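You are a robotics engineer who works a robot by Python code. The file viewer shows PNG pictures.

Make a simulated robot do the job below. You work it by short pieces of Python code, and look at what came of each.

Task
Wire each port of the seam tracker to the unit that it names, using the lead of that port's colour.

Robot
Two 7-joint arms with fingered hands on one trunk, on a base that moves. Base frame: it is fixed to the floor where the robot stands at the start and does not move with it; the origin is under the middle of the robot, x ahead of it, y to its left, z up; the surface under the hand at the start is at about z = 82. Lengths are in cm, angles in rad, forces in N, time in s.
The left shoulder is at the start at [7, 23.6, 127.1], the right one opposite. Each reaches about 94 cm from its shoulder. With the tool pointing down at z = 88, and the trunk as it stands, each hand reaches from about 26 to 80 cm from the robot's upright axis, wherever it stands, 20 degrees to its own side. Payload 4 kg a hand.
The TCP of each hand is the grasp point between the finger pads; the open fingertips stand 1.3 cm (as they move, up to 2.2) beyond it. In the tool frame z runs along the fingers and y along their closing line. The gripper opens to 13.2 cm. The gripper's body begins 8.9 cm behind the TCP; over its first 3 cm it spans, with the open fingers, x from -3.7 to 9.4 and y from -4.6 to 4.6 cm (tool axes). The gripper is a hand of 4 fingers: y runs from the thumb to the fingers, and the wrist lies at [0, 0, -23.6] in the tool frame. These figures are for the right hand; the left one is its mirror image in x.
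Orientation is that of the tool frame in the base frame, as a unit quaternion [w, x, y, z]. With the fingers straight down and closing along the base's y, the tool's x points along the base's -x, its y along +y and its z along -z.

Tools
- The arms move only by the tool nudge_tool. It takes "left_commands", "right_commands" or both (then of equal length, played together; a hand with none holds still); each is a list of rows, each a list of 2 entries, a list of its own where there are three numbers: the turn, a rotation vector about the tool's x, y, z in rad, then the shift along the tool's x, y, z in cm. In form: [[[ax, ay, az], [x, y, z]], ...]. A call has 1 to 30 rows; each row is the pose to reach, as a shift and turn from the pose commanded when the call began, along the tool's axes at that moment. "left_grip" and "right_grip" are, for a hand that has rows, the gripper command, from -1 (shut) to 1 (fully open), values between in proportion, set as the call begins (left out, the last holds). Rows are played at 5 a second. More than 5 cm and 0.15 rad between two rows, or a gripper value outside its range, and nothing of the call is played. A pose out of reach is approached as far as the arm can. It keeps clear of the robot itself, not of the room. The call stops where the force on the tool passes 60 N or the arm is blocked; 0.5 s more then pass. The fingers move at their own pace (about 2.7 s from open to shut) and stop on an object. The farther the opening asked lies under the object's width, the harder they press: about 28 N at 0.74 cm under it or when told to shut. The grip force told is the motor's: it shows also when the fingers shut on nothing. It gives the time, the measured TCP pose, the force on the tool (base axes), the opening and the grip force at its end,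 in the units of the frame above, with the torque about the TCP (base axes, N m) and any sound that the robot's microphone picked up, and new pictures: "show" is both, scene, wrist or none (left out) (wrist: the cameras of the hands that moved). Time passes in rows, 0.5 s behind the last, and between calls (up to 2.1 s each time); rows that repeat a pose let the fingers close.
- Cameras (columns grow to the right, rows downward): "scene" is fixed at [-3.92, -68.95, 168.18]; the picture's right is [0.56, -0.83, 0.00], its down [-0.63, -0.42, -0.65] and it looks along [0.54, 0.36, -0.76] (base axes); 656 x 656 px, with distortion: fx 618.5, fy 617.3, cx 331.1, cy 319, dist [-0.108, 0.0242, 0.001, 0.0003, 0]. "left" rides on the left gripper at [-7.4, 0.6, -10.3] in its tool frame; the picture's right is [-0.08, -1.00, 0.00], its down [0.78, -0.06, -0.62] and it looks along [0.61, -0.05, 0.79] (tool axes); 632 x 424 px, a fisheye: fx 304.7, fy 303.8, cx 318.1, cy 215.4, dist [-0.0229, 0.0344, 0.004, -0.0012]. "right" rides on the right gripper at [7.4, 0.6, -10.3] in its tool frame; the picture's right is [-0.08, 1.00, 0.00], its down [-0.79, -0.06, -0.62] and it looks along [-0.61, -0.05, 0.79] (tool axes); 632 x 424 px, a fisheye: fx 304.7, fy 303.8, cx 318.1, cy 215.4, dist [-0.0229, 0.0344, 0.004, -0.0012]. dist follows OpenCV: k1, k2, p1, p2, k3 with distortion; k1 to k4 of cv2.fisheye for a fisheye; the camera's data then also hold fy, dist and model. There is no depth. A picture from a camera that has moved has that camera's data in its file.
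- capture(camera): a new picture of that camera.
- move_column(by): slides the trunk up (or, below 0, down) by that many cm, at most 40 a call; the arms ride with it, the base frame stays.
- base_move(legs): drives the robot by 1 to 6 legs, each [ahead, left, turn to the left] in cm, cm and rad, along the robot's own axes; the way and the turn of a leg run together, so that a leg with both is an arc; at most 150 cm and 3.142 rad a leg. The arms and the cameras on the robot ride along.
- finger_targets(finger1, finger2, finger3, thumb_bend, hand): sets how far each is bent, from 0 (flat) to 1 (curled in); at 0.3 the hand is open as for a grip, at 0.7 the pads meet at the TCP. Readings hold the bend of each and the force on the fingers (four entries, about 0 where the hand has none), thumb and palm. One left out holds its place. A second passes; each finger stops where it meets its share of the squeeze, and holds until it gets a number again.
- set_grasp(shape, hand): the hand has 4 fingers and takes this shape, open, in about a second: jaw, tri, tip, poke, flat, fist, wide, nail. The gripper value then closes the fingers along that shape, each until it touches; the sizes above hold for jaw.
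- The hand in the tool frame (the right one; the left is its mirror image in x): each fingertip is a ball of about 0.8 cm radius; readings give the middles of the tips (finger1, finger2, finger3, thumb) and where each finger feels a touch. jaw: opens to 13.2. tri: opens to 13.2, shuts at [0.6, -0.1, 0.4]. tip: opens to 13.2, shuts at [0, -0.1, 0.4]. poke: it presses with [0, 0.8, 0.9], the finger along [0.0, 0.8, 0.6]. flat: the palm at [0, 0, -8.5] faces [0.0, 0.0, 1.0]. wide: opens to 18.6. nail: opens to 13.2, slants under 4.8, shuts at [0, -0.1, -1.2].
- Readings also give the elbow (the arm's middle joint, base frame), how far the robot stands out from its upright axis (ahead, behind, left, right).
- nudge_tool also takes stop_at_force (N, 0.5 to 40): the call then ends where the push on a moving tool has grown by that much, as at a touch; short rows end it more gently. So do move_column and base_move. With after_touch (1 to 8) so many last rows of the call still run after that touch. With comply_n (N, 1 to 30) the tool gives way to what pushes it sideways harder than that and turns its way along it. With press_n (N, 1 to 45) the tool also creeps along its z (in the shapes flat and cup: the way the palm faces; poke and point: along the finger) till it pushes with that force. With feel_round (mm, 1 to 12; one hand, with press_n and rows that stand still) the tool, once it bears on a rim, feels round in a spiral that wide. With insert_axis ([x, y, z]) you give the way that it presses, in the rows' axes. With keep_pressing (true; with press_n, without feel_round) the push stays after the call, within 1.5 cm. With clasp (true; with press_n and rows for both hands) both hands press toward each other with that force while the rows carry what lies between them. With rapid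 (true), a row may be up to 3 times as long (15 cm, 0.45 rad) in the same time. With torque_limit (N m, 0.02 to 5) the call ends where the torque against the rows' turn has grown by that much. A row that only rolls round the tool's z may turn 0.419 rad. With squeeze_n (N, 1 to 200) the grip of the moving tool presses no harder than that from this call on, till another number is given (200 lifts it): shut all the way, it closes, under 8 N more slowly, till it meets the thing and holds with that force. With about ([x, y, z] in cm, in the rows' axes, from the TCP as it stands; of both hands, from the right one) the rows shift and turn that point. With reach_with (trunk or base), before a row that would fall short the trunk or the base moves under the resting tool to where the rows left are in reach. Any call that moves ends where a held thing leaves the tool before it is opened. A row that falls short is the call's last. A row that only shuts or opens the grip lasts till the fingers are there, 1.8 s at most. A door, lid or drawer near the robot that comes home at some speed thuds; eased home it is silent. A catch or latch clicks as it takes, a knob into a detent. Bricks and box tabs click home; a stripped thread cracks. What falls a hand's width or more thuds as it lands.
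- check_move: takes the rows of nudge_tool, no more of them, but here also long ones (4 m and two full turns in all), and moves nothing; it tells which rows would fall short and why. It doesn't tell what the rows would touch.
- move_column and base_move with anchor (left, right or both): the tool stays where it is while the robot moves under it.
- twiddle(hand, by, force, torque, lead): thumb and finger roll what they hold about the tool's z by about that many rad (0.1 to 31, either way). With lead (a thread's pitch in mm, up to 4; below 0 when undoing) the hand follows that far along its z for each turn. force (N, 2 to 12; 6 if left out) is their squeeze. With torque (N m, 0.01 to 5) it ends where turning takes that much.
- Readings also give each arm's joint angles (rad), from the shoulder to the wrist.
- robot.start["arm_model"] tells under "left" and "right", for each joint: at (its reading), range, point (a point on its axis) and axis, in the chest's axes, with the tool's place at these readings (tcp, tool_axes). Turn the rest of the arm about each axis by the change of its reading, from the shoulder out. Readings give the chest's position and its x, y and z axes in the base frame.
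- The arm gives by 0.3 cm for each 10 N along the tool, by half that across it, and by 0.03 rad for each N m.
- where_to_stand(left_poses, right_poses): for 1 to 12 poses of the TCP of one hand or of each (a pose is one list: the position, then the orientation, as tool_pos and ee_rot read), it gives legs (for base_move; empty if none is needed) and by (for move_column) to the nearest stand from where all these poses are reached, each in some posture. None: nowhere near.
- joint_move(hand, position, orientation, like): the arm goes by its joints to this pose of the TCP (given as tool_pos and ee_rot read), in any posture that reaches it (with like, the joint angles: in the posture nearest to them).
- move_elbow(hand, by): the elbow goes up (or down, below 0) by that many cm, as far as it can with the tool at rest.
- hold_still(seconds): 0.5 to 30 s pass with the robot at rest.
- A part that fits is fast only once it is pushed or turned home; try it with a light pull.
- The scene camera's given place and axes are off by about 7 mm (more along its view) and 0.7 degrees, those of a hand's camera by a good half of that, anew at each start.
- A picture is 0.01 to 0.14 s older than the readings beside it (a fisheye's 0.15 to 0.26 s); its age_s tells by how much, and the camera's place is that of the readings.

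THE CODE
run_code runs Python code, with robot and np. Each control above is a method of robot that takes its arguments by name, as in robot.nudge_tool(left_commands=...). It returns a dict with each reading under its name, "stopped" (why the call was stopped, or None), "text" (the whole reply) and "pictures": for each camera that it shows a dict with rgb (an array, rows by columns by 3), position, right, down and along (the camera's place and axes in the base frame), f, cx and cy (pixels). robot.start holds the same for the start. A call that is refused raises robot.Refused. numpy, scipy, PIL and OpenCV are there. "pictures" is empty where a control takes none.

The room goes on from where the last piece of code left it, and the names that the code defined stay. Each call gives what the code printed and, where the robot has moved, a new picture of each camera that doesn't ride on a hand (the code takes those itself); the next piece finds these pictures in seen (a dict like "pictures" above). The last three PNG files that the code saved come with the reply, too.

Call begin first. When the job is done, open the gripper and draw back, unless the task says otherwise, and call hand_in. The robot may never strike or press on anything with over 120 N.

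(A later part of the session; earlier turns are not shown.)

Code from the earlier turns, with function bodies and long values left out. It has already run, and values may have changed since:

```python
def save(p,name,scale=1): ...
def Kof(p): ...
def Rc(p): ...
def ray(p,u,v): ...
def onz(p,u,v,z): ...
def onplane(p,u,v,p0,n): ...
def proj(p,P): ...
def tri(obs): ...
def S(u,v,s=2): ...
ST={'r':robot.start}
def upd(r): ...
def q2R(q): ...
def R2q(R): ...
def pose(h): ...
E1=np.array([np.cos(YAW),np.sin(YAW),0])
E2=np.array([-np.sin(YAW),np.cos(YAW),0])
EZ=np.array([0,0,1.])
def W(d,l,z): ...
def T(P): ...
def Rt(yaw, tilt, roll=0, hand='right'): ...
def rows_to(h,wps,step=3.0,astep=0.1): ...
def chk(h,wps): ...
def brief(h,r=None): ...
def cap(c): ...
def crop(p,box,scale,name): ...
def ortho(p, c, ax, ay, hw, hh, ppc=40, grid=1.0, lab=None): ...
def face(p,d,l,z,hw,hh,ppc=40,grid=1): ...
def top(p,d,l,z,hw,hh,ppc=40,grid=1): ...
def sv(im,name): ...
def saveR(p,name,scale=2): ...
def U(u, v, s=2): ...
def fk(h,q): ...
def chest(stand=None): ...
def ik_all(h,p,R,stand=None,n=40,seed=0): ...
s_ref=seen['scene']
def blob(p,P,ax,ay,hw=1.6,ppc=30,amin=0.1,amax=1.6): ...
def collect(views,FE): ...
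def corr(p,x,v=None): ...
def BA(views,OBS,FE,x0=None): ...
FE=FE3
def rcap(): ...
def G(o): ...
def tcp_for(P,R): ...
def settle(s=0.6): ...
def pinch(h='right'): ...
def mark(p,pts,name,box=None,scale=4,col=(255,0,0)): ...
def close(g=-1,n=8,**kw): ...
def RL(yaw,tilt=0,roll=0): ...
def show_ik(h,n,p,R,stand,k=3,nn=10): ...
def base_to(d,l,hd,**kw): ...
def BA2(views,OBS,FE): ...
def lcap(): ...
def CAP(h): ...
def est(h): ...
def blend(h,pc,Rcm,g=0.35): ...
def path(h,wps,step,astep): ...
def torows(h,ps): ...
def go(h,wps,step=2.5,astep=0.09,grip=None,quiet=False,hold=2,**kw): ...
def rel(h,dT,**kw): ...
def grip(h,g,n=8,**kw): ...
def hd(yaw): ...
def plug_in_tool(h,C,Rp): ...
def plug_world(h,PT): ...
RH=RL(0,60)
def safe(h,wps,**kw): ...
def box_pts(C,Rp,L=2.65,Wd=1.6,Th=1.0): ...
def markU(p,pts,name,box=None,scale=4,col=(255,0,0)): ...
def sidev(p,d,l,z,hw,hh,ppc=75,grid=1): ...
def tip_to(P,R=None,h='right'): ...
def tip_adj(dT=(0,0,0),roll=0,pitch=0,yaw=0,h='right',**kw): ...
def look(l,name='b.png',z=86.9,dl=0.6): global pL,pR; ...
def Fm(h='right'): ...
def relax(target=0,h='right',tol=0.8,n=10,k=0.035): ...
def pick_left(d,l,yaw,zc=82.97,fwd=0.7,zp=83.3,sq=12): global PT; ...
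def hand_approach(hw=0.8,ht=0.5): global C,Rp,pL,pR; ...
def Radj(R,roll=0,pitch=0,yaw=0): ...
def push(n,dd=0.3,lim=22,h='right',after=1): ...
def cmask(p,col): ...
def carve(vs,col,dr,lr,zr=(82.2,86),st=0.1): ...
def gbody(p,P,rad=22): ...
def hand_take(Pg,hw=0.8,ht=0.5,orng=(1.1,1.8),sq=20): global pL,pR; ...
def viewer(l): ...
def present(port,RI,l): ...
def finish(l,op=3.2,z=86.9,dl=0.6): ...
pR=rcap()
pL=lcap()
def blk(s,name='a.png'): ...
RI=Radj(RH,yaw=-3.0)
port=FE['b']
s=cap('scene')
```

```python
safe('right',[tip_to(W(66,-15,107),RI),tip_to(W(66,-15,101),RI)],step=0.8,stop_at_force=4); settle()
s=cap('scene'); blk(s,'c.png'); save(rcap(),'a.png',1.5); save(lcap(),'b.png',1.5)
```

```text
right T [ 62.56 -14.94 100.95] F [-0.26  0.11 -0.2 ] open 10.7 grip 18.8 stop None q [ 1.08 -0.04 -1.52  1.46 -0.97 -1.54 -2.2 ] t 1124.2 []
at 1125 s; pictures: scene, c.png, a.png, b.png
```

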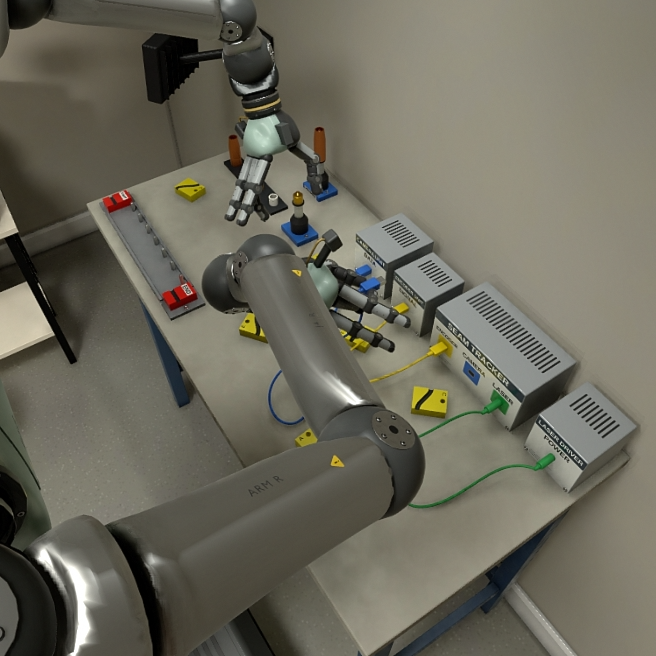

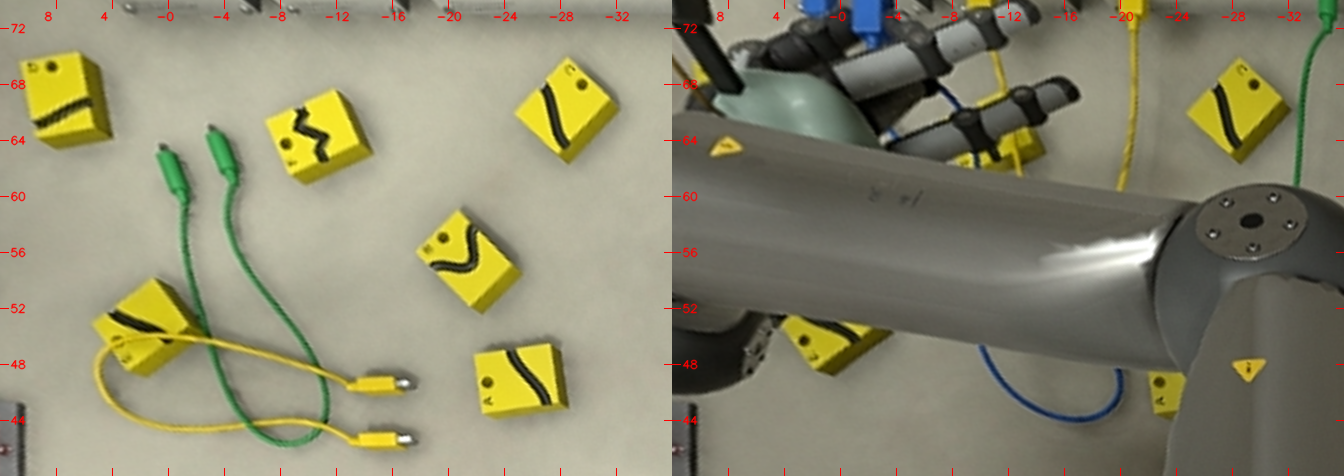

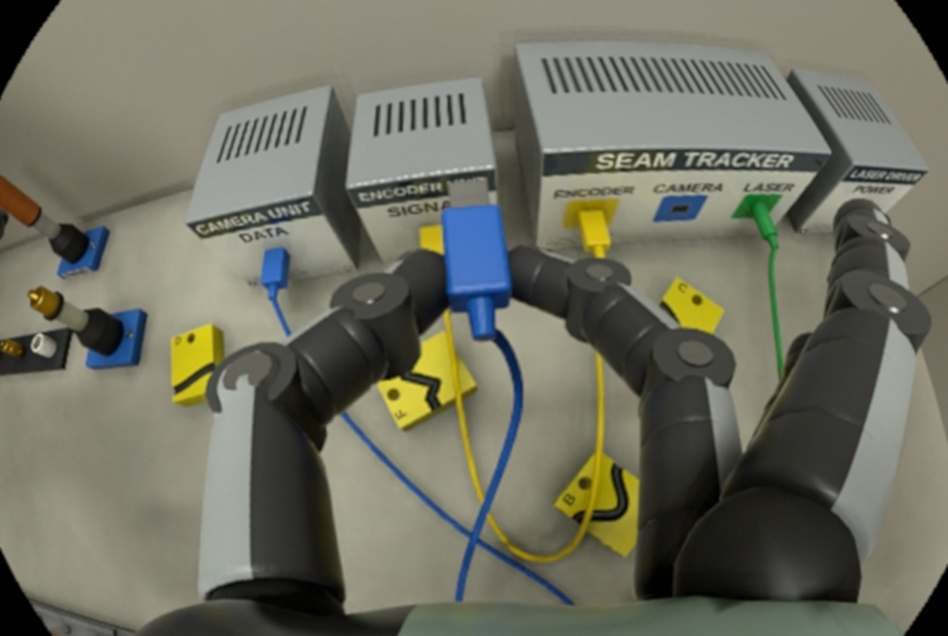

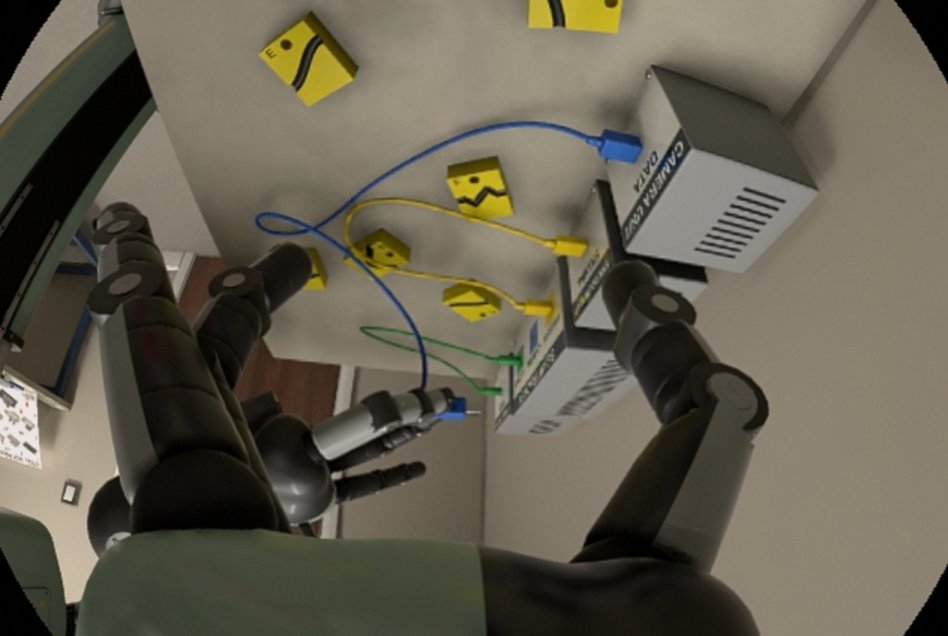

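```python
safe('right',[tip_to(W(66,-27,100),RI)],step=0.8,stop_at_force=4); settle()
s=cap('scene'); blk(s,'c.png'); save(rcap(),'a.png',1.5); save(lcap(),'b.png',1.5)
```

```text
right T [ 62.44 -26.92 100.35] F [-0.39  0.92 -0.3 ] open 10.7 grip 19.5 stop None q [ 1.1   0.28 -1.56  1.77 -1.03 -1.5  -2.1 ] t 1130.9 []
at 1132 s; pictures: scene, c.png, a.png, b.png
```

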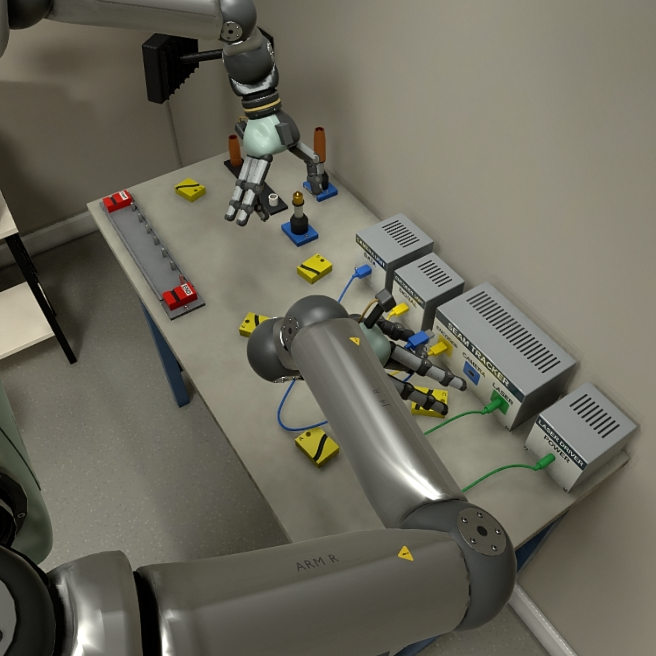

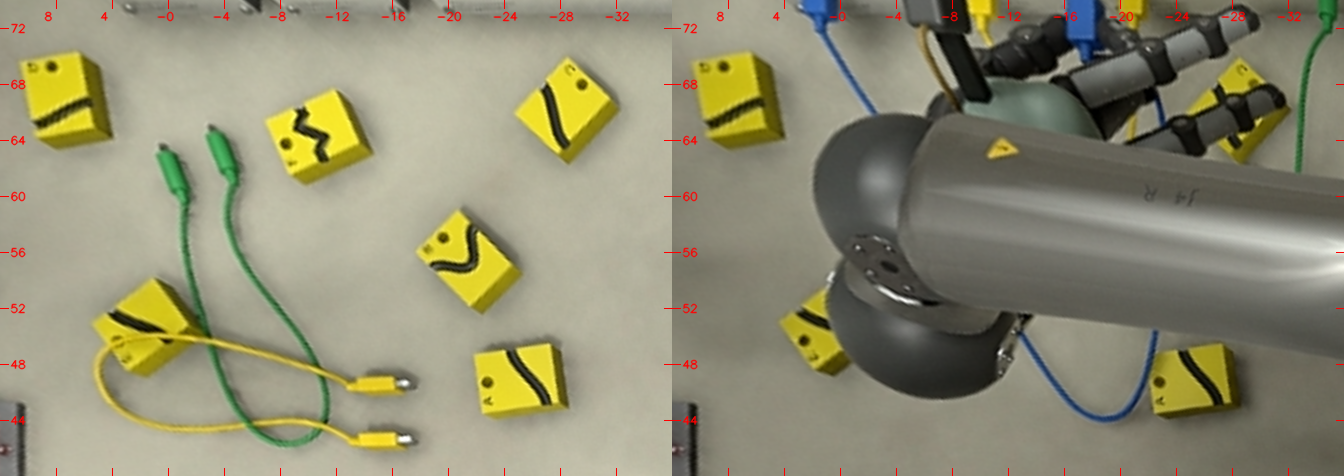

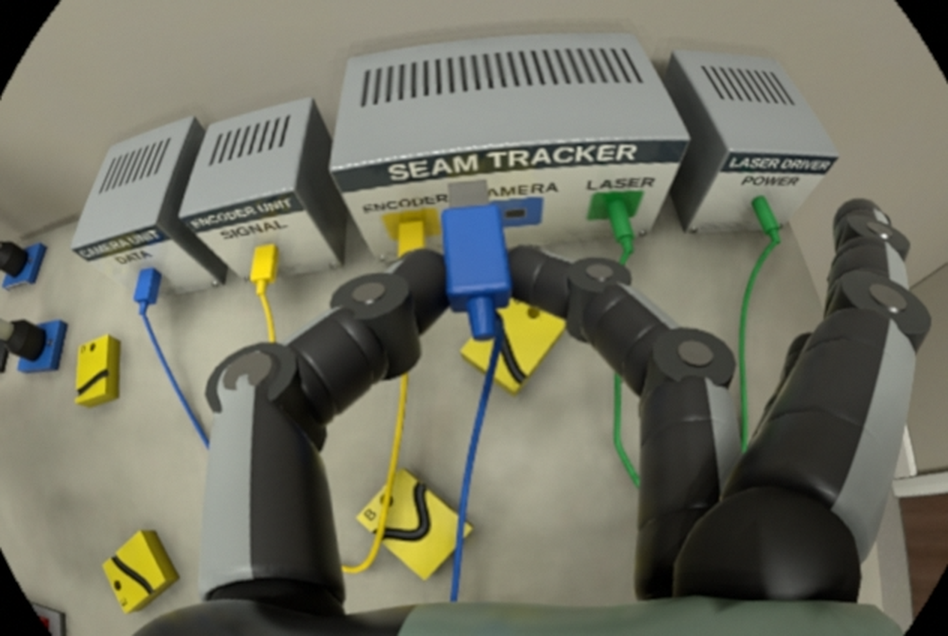

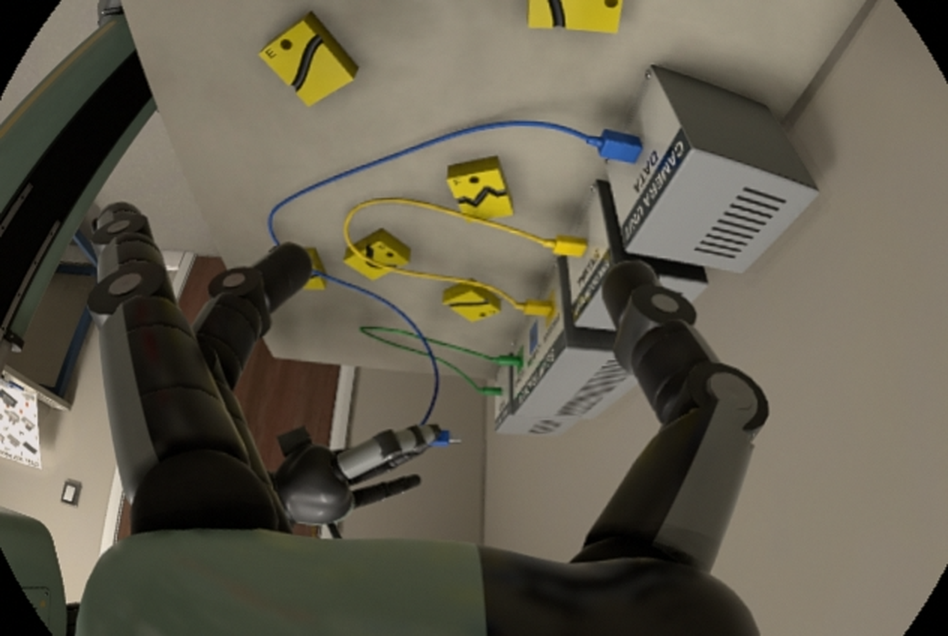

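```python
safe('right',[tip_to(W(72.3,-29,96),RI),tip_to(W(72.8,-29.46,90),RI)],step=0.6,stop_at_force=3)
safe('left',[(W(65,-9.5,98),RL(-85,22))],step=2,stop_at_force=5); settle()
s=cap('scene'); blk(s,'c.png'); save(rcap(),'a.png',1.5); save(lcap(),'b.png',1.5)
```

```text
right T [ 69.08 -29.41  90.09] F [-0.85 -0.04 -0.2 ] open 10.7 grip 18.3 stop None q [ 1.34  0.14 -2.16  1.44 -0.48 -1.15 -2.08] t 1137.7 []
left T [64.95 -9.36 98.  ] F [-0.26 -0.66 -0.6 ] open 8.74 grip 0.0 stop None q [ 1.66  0.62 -2.03  1.33 -0.88  0.42 -0.66] t 1145.1 []
at 1146 s; pictures: scene, c.png, a.png, b.png
```

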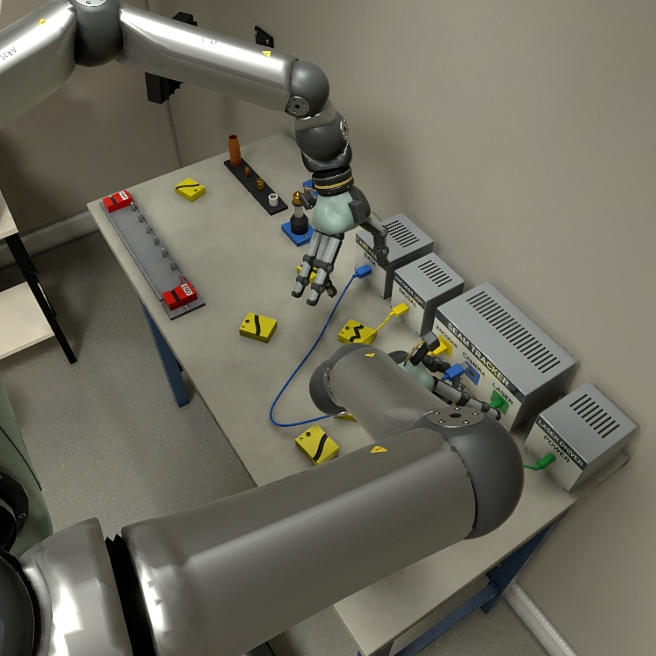

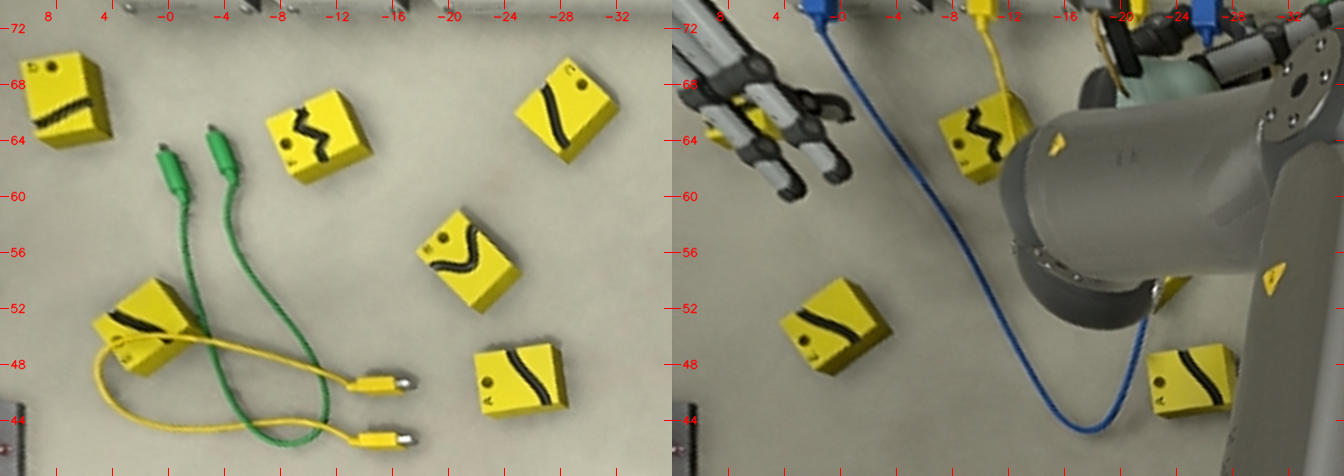

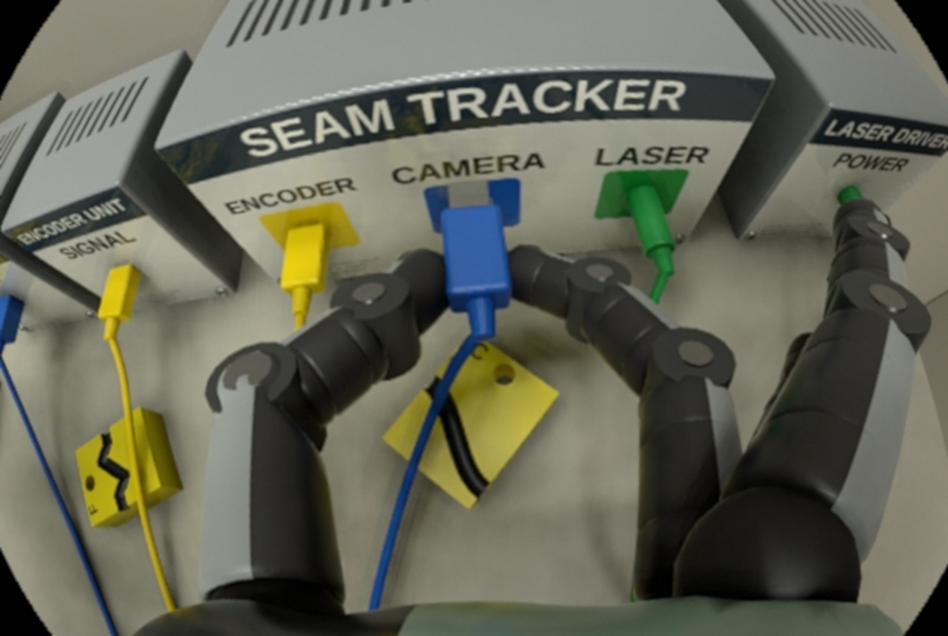

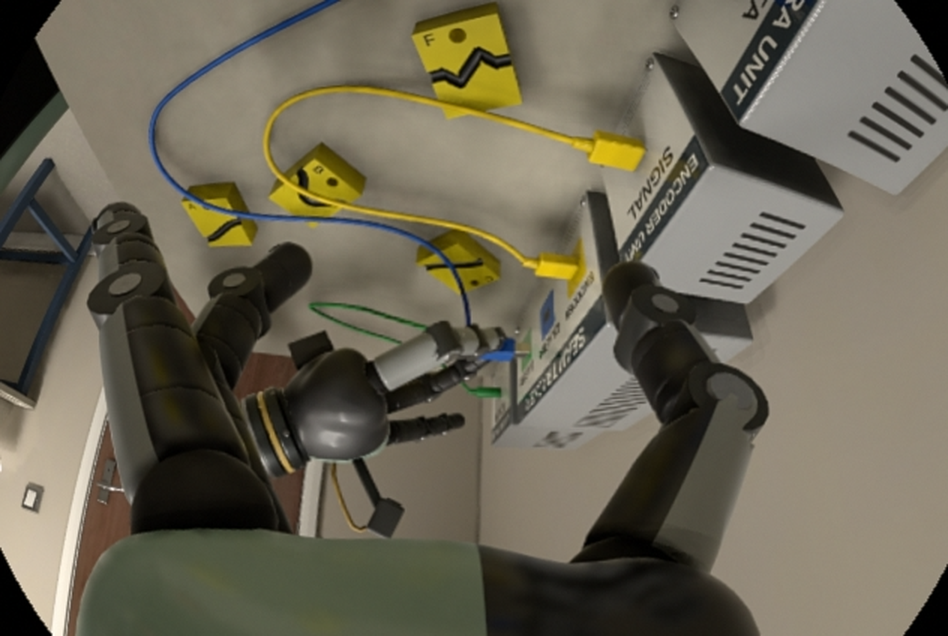

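```python
safe('right',[tip_to(port-E1*1.2,RI)],step=0.5,stop_at_force=3)
safe('left',[(W(66,-13,96.5),RL(-85,28))],step=2,stop_at_force=4); settle()
tip_adj((0.7,0,-0.08),step=0.2,stop_at_force=3); settle()
print(ST['r']['right_finger forces'])
look(-29.46,'a.png',z=87.1,dl=0.58); save(pR,'b.png',1.5); save(pL,'c.png',1.5)
```

```text
right T [ 69.8  -29.64  86.87] F [ 0.05  0.13 -0.6 ] open 10.7 grip 19.2 stop None q [ 1.31  0.09 -2.25  1.33 -0.4  -1.1  -2.08] t 1147.7 []
left T [ 66.1  -12.97  96.53] F [-0.93  0.15  0.2 ] open 8.74 grip 0.0 stop None q [ 1.59  0.58 -2.    1.28 -0.79  0.45 -0.65] t 1149.9 []
right T [ 70.25 -29.42  86.87] F [-0.14  0.59 -0.3 ] open 10.7 grip 18.9 stop None q [ 1.31  0.08 -2.24  1.31 -0.39 -1.09 -2.09] t 1151.9 []
[0.0, 18.9, 0.1, 0.0, 18.9, 0.1]
at 1153 s; pictures: scene, a.png, b.png, c.png
```

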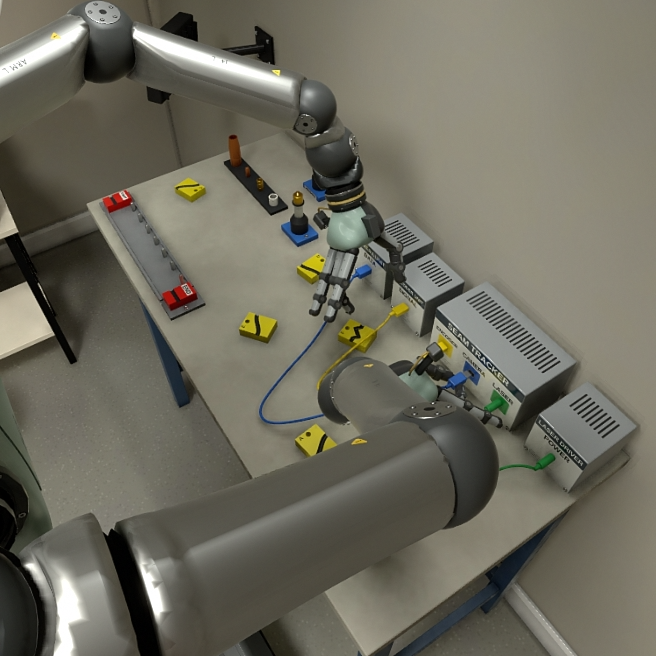

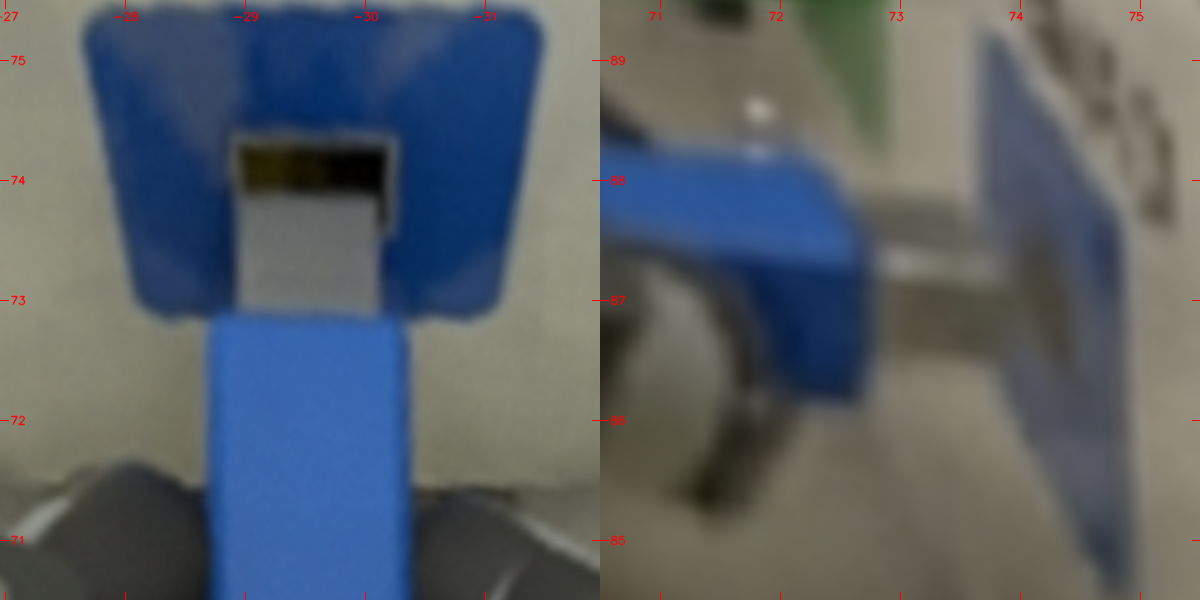

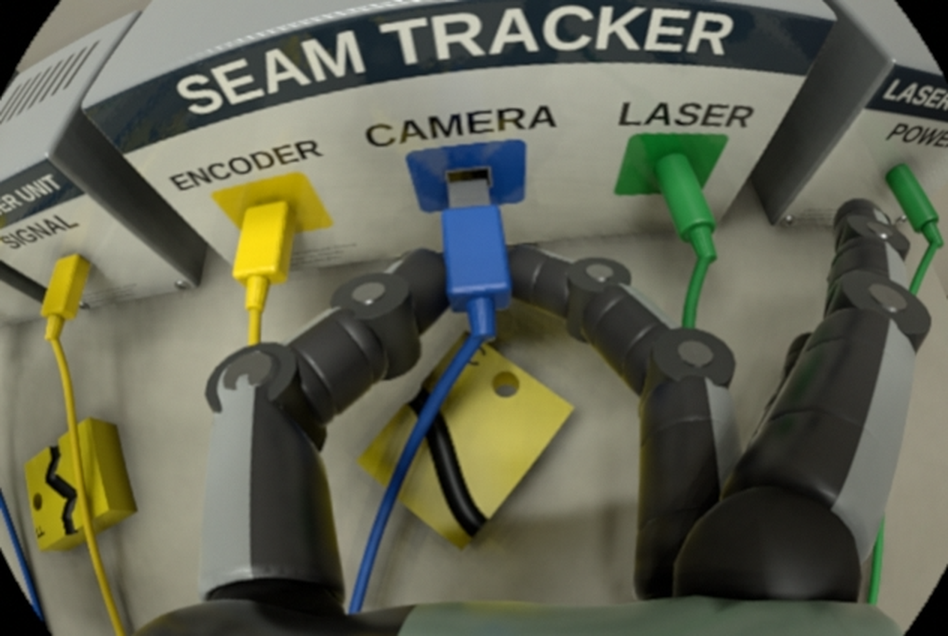

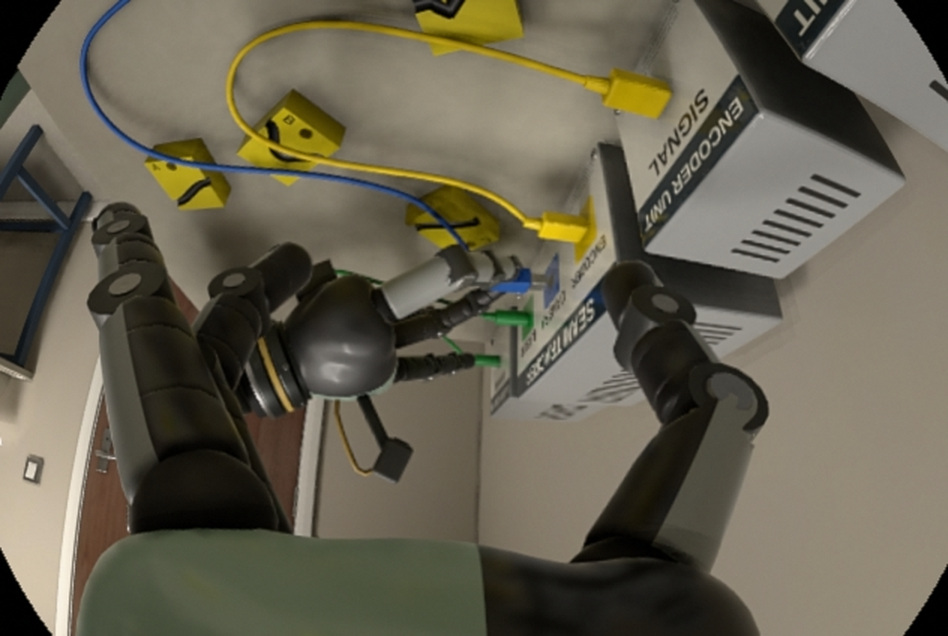

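```python
tip_adj((0.15,-0.03,-0.12),step=0.1)
tip_adj((0.8,0,0),step=0.1,stop_at_force=4); settle(); print(Fm())
look(-29.46,'a.png',z=87.1,dl=0.58)
```

```text
right T [ 70.51 -29.47  86.74] F [0.18 0.08 0.1 ] open 10.7 grip 19.2 stop None q [ 1.3   0.08 -2.25  1.29 -0.38 -1.08 -2.1 ] t 1153.4 []
right T [ 71.13 -29.47  86.67] F [-1.2  -0.51  0.2 ] open 10.7 grip 19.6 stop stopped in row 9 (right hand): the force on the tool changed by as much as was asked; the commanded pose now lies on the row's line, as far along as the tool got q [ 1.3   0.07 -2.25  1.27 -0.38 -1.06 -2.1 ] t 1155.6 []
[-1.5  -0.07 -0.46]
at 1156 s; pictures: scene, a.png
```

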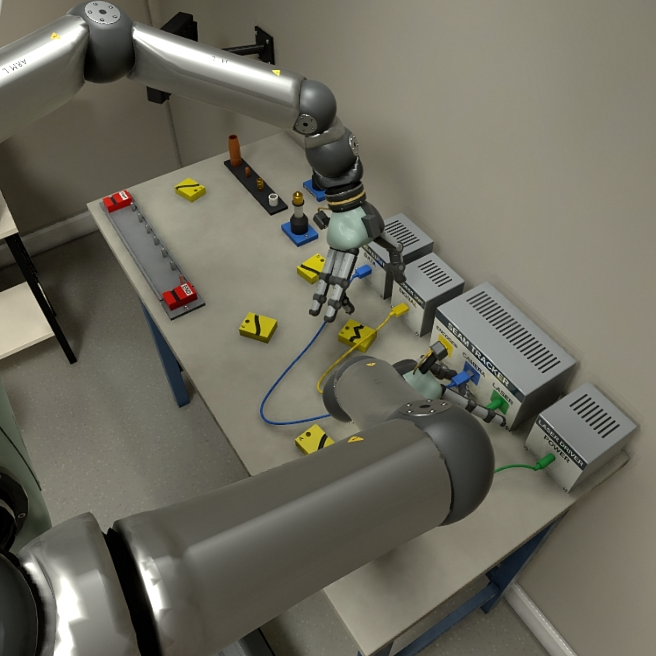

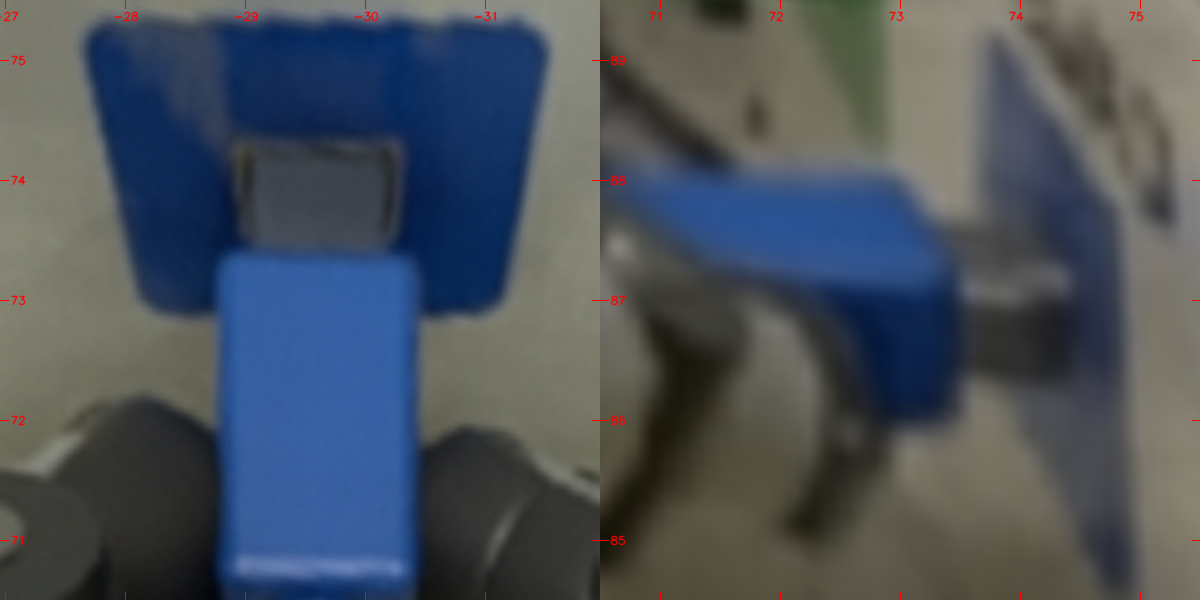

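```python
s=push(8,lim=17); print(s); look(-29.46,'a.png',z=87.3,dl=0.8); save(pR,'b.png',1.5)
```

```text
tcp [ 71.15 -29.55  86.77] F [-4.37 -0.79  0.21] [0.1, 20.2, 0.0, 0.0, 19.4, 0.1] None None
tcp [ 71.5  -29.48  86.69] F [-3.94 -0.82 -0.58] [0.1, 20.4, 0.0, 0.0, 19.7, 0.0] None None
tcp [ 71.66 -29.53  86.69] F [-8.58 -1.77  0.23] [0.0, 22.0, 0.0, 0.1, 19.9, 0.1] None None
tcp [ 71.76 -29.51  86.65] F [-10.88  -1.74  -0.19] [0.0, 22.5, 0.0, 0.0, 20.3, 0.1] None None
tcp [ 72.05 -29.29  86.64] F [-9.42 -0.49  0.57] [0.0, 22.1, 0.1, 0.0, 21.4, 0.1] snap None
tcp [ 72.27 -29.43  86.63] F [-12.41  -1.92   0.11] [0.1, 22.8, 0.0, 0.0, 20.4, 0.1] None None
4
at 1165 s; pictures: scene, a.png, b.png
```

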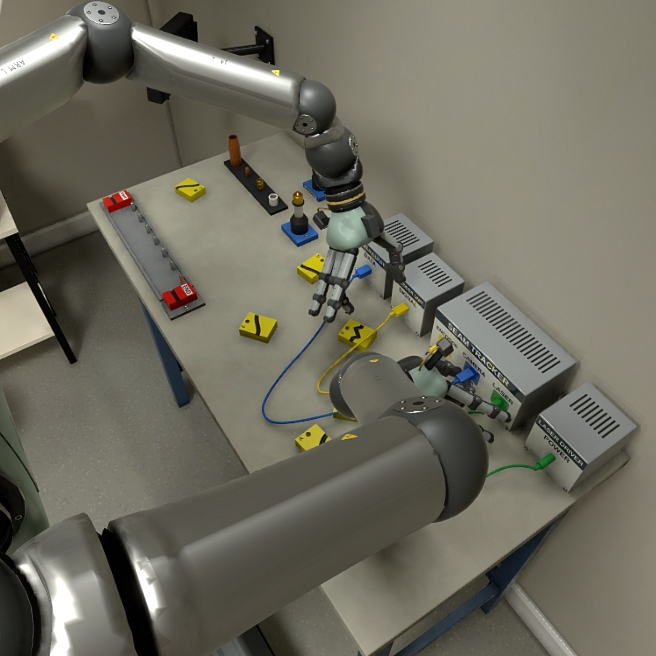

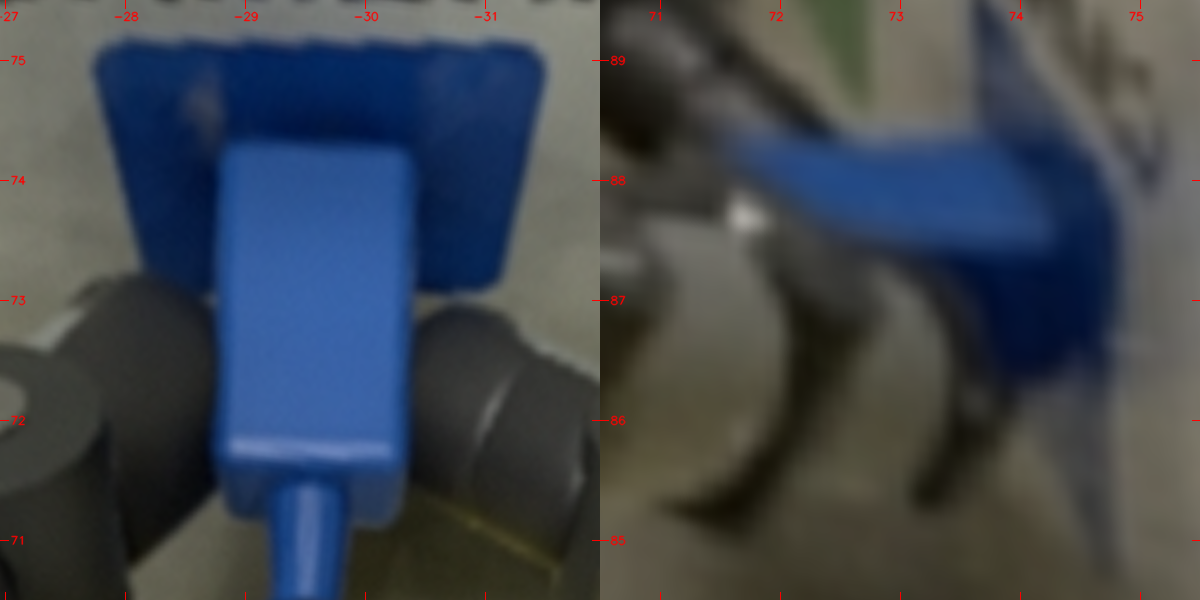

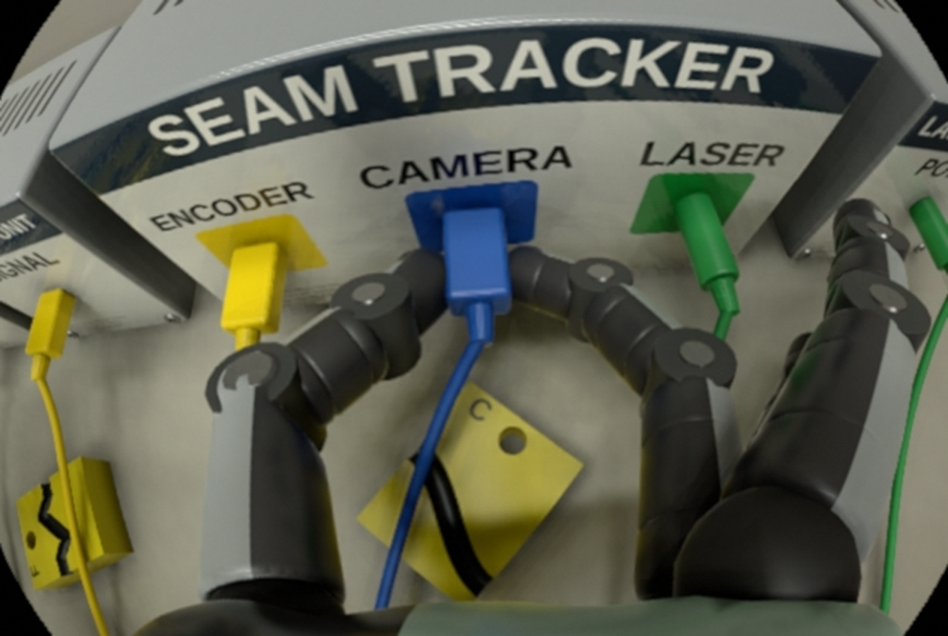

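```python
finish(-29.46,op=3.2,z=87.3,dl=0.8); save(pR,'a.png',1.5); save(pL,'c.png',1.5)
```

```text
F [-6.39 -0.56 -1.01] tcp [ 72.12 -29.46  86.62] None
  F [-3.63  0.26 -0.32] tcp [ 72.11 -29.48  86.61] None
  F [ 1.91  1.95 -2.01] tcp [ 71.98 -29.63  86.96] None
  F [ 2.76  1.29 -1.18] tcp [ 71.97 -29.63  86.95] None
  F [1.12 0.11 0.88] tcp [ 72.12 -29.52  86.7 ] None
  F [-0.7  -0.11  0.81] tcp [ 72.14 -29.51  86.68] None
right T [ 72.09 -29.55  86.65] F [-0.01 -0.22 -0.1 ] open 3.35 grip 0.1 stop None q [ 1.3   0.06 -2.26  1.23 -0.37 -1.03 -2.1 ] t 1175.8 []
[[2.29, 10.35, -1.29], [0.09, 2.43, 0.54], [-2.3, 10.35, -1.26], [-0.06, -2.55, 0.32]] [0.0, 0.0, 0.1, 0.1, 0.1, 0.1] None
right T [ 69.1  -29.45  89.38] F [-0.16 -0.39  0.3 ] open 3.35 grip 0.0 stop None q [ 1.34  0.13 -2.19  1.42 -0.47 -1.14 -2.07] t 1178.0 []
at 1179 s; pictures: scene, b.png, a.png, c.png
```

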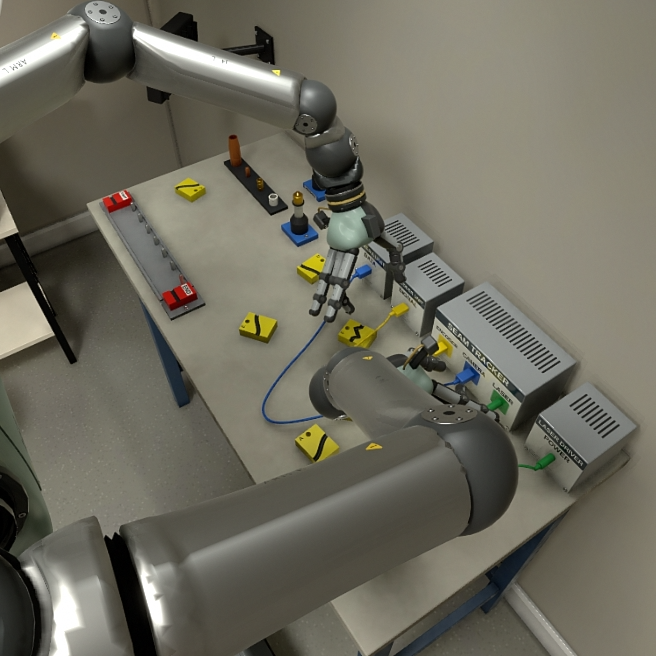

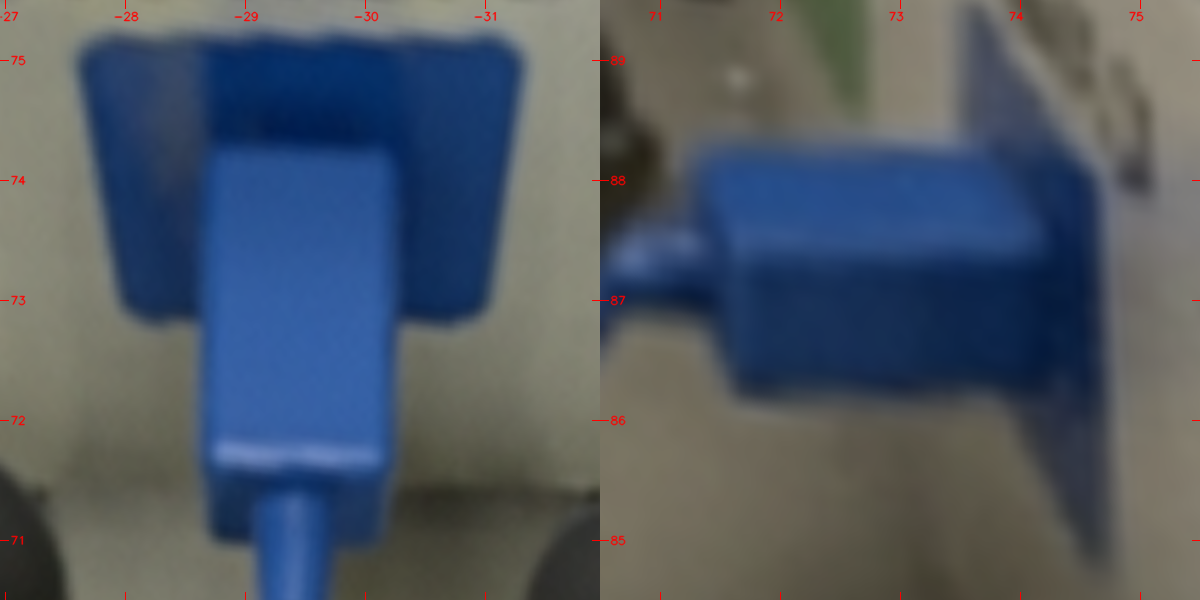

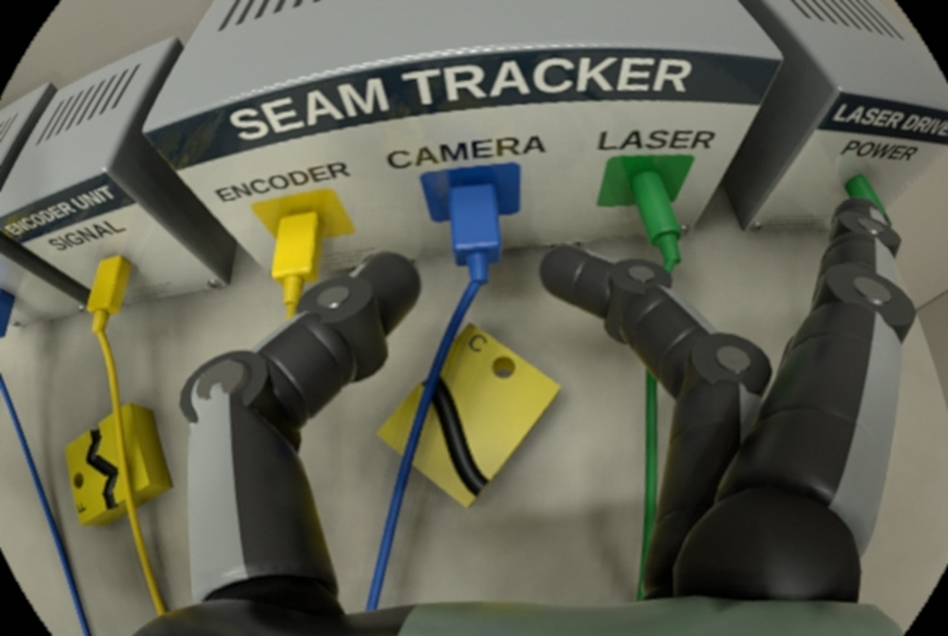

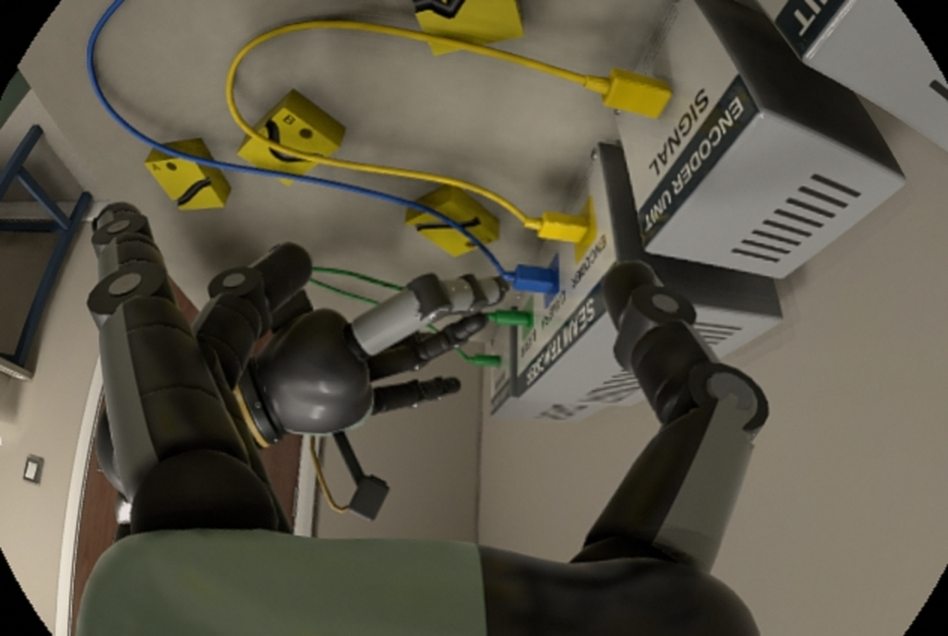

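```python
safe('left',[(W(60,2,106),RL(-60,10))],step=2,stop_at_force=6)
safe('right',[(W(66,-30,96),RH),(W(64,-28,101),RL(0,50))],step=1.5,stop_at_force=6)
grip('right',1,n=10); settle()
p=rcap(); save(p,'a.png',2)
safe('right',[(W(58,-48,108),RL(0,48))],step=2,stop_at_force=6)
safe('left',[(W(50,6,112),RL(-20,0))],step=2,stop_at_force=6,grip=1); settle(1.0)
s=cap('scene'); sv(np.hstack([top(s_ref,60,0,84,56,26,6,10),top(s,60,0,84,56,26,6,10)]),'b.png'); save(lcap(),'c.png',2)
```

```text
left T [ 59.76   2.15 106.17] F [ 0.89 -0.06  0.2 ] open 8.74 grip 0.0 stop None q [ 1.88  0.88 -2.    1.65 -1.19  0.23 -0.27] t 1186.7 []
right T [ 64.07 -28.17 100.94] F [ 0.2  0.3 -0.8] open 3.35 grip 0.0 stop None q [ 1.21  0.3  -1.51  1.74 -1.27 -1.21 -1.95] t 1192.5 []
right T [ 64.08 -28.18 100.93] F [-0.25 -0.43 -0.5 ] open 13.19 grip 0.0 stop None q [ 1.21  0.3  -1.51  1.74 -1.27 -1.21 -1.95] t 1196.3 []
[[2.29, 10.35, -1.29], [0.07, 7.41, 0.5], [-2.3, 10.35, -1.26], [0.02, -7.6, 0.5]] [0.0, 0.0, 0.1, 0.0, 0.0, 0.0] None
right T [ 57.99 -48.04 107.97] F [ 0.   0.  -0.4] open 13.19 grip 0.0 stop None q [ 1.54  0.93 -1.72  2.29 -1.18 -0.93 -1.94] t 1207.0 []
left T [ 50.     5.85 112.12] F [ 0.3 -0.2  0.3] open 13.21 grip 0.1 stop None q [ 2.22  0.96 -2.2   1.95 -1.37  0.3   0.55] t 1212.5 []
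at 1213 s; pictures: scene, a.png, b.png, c.png
```

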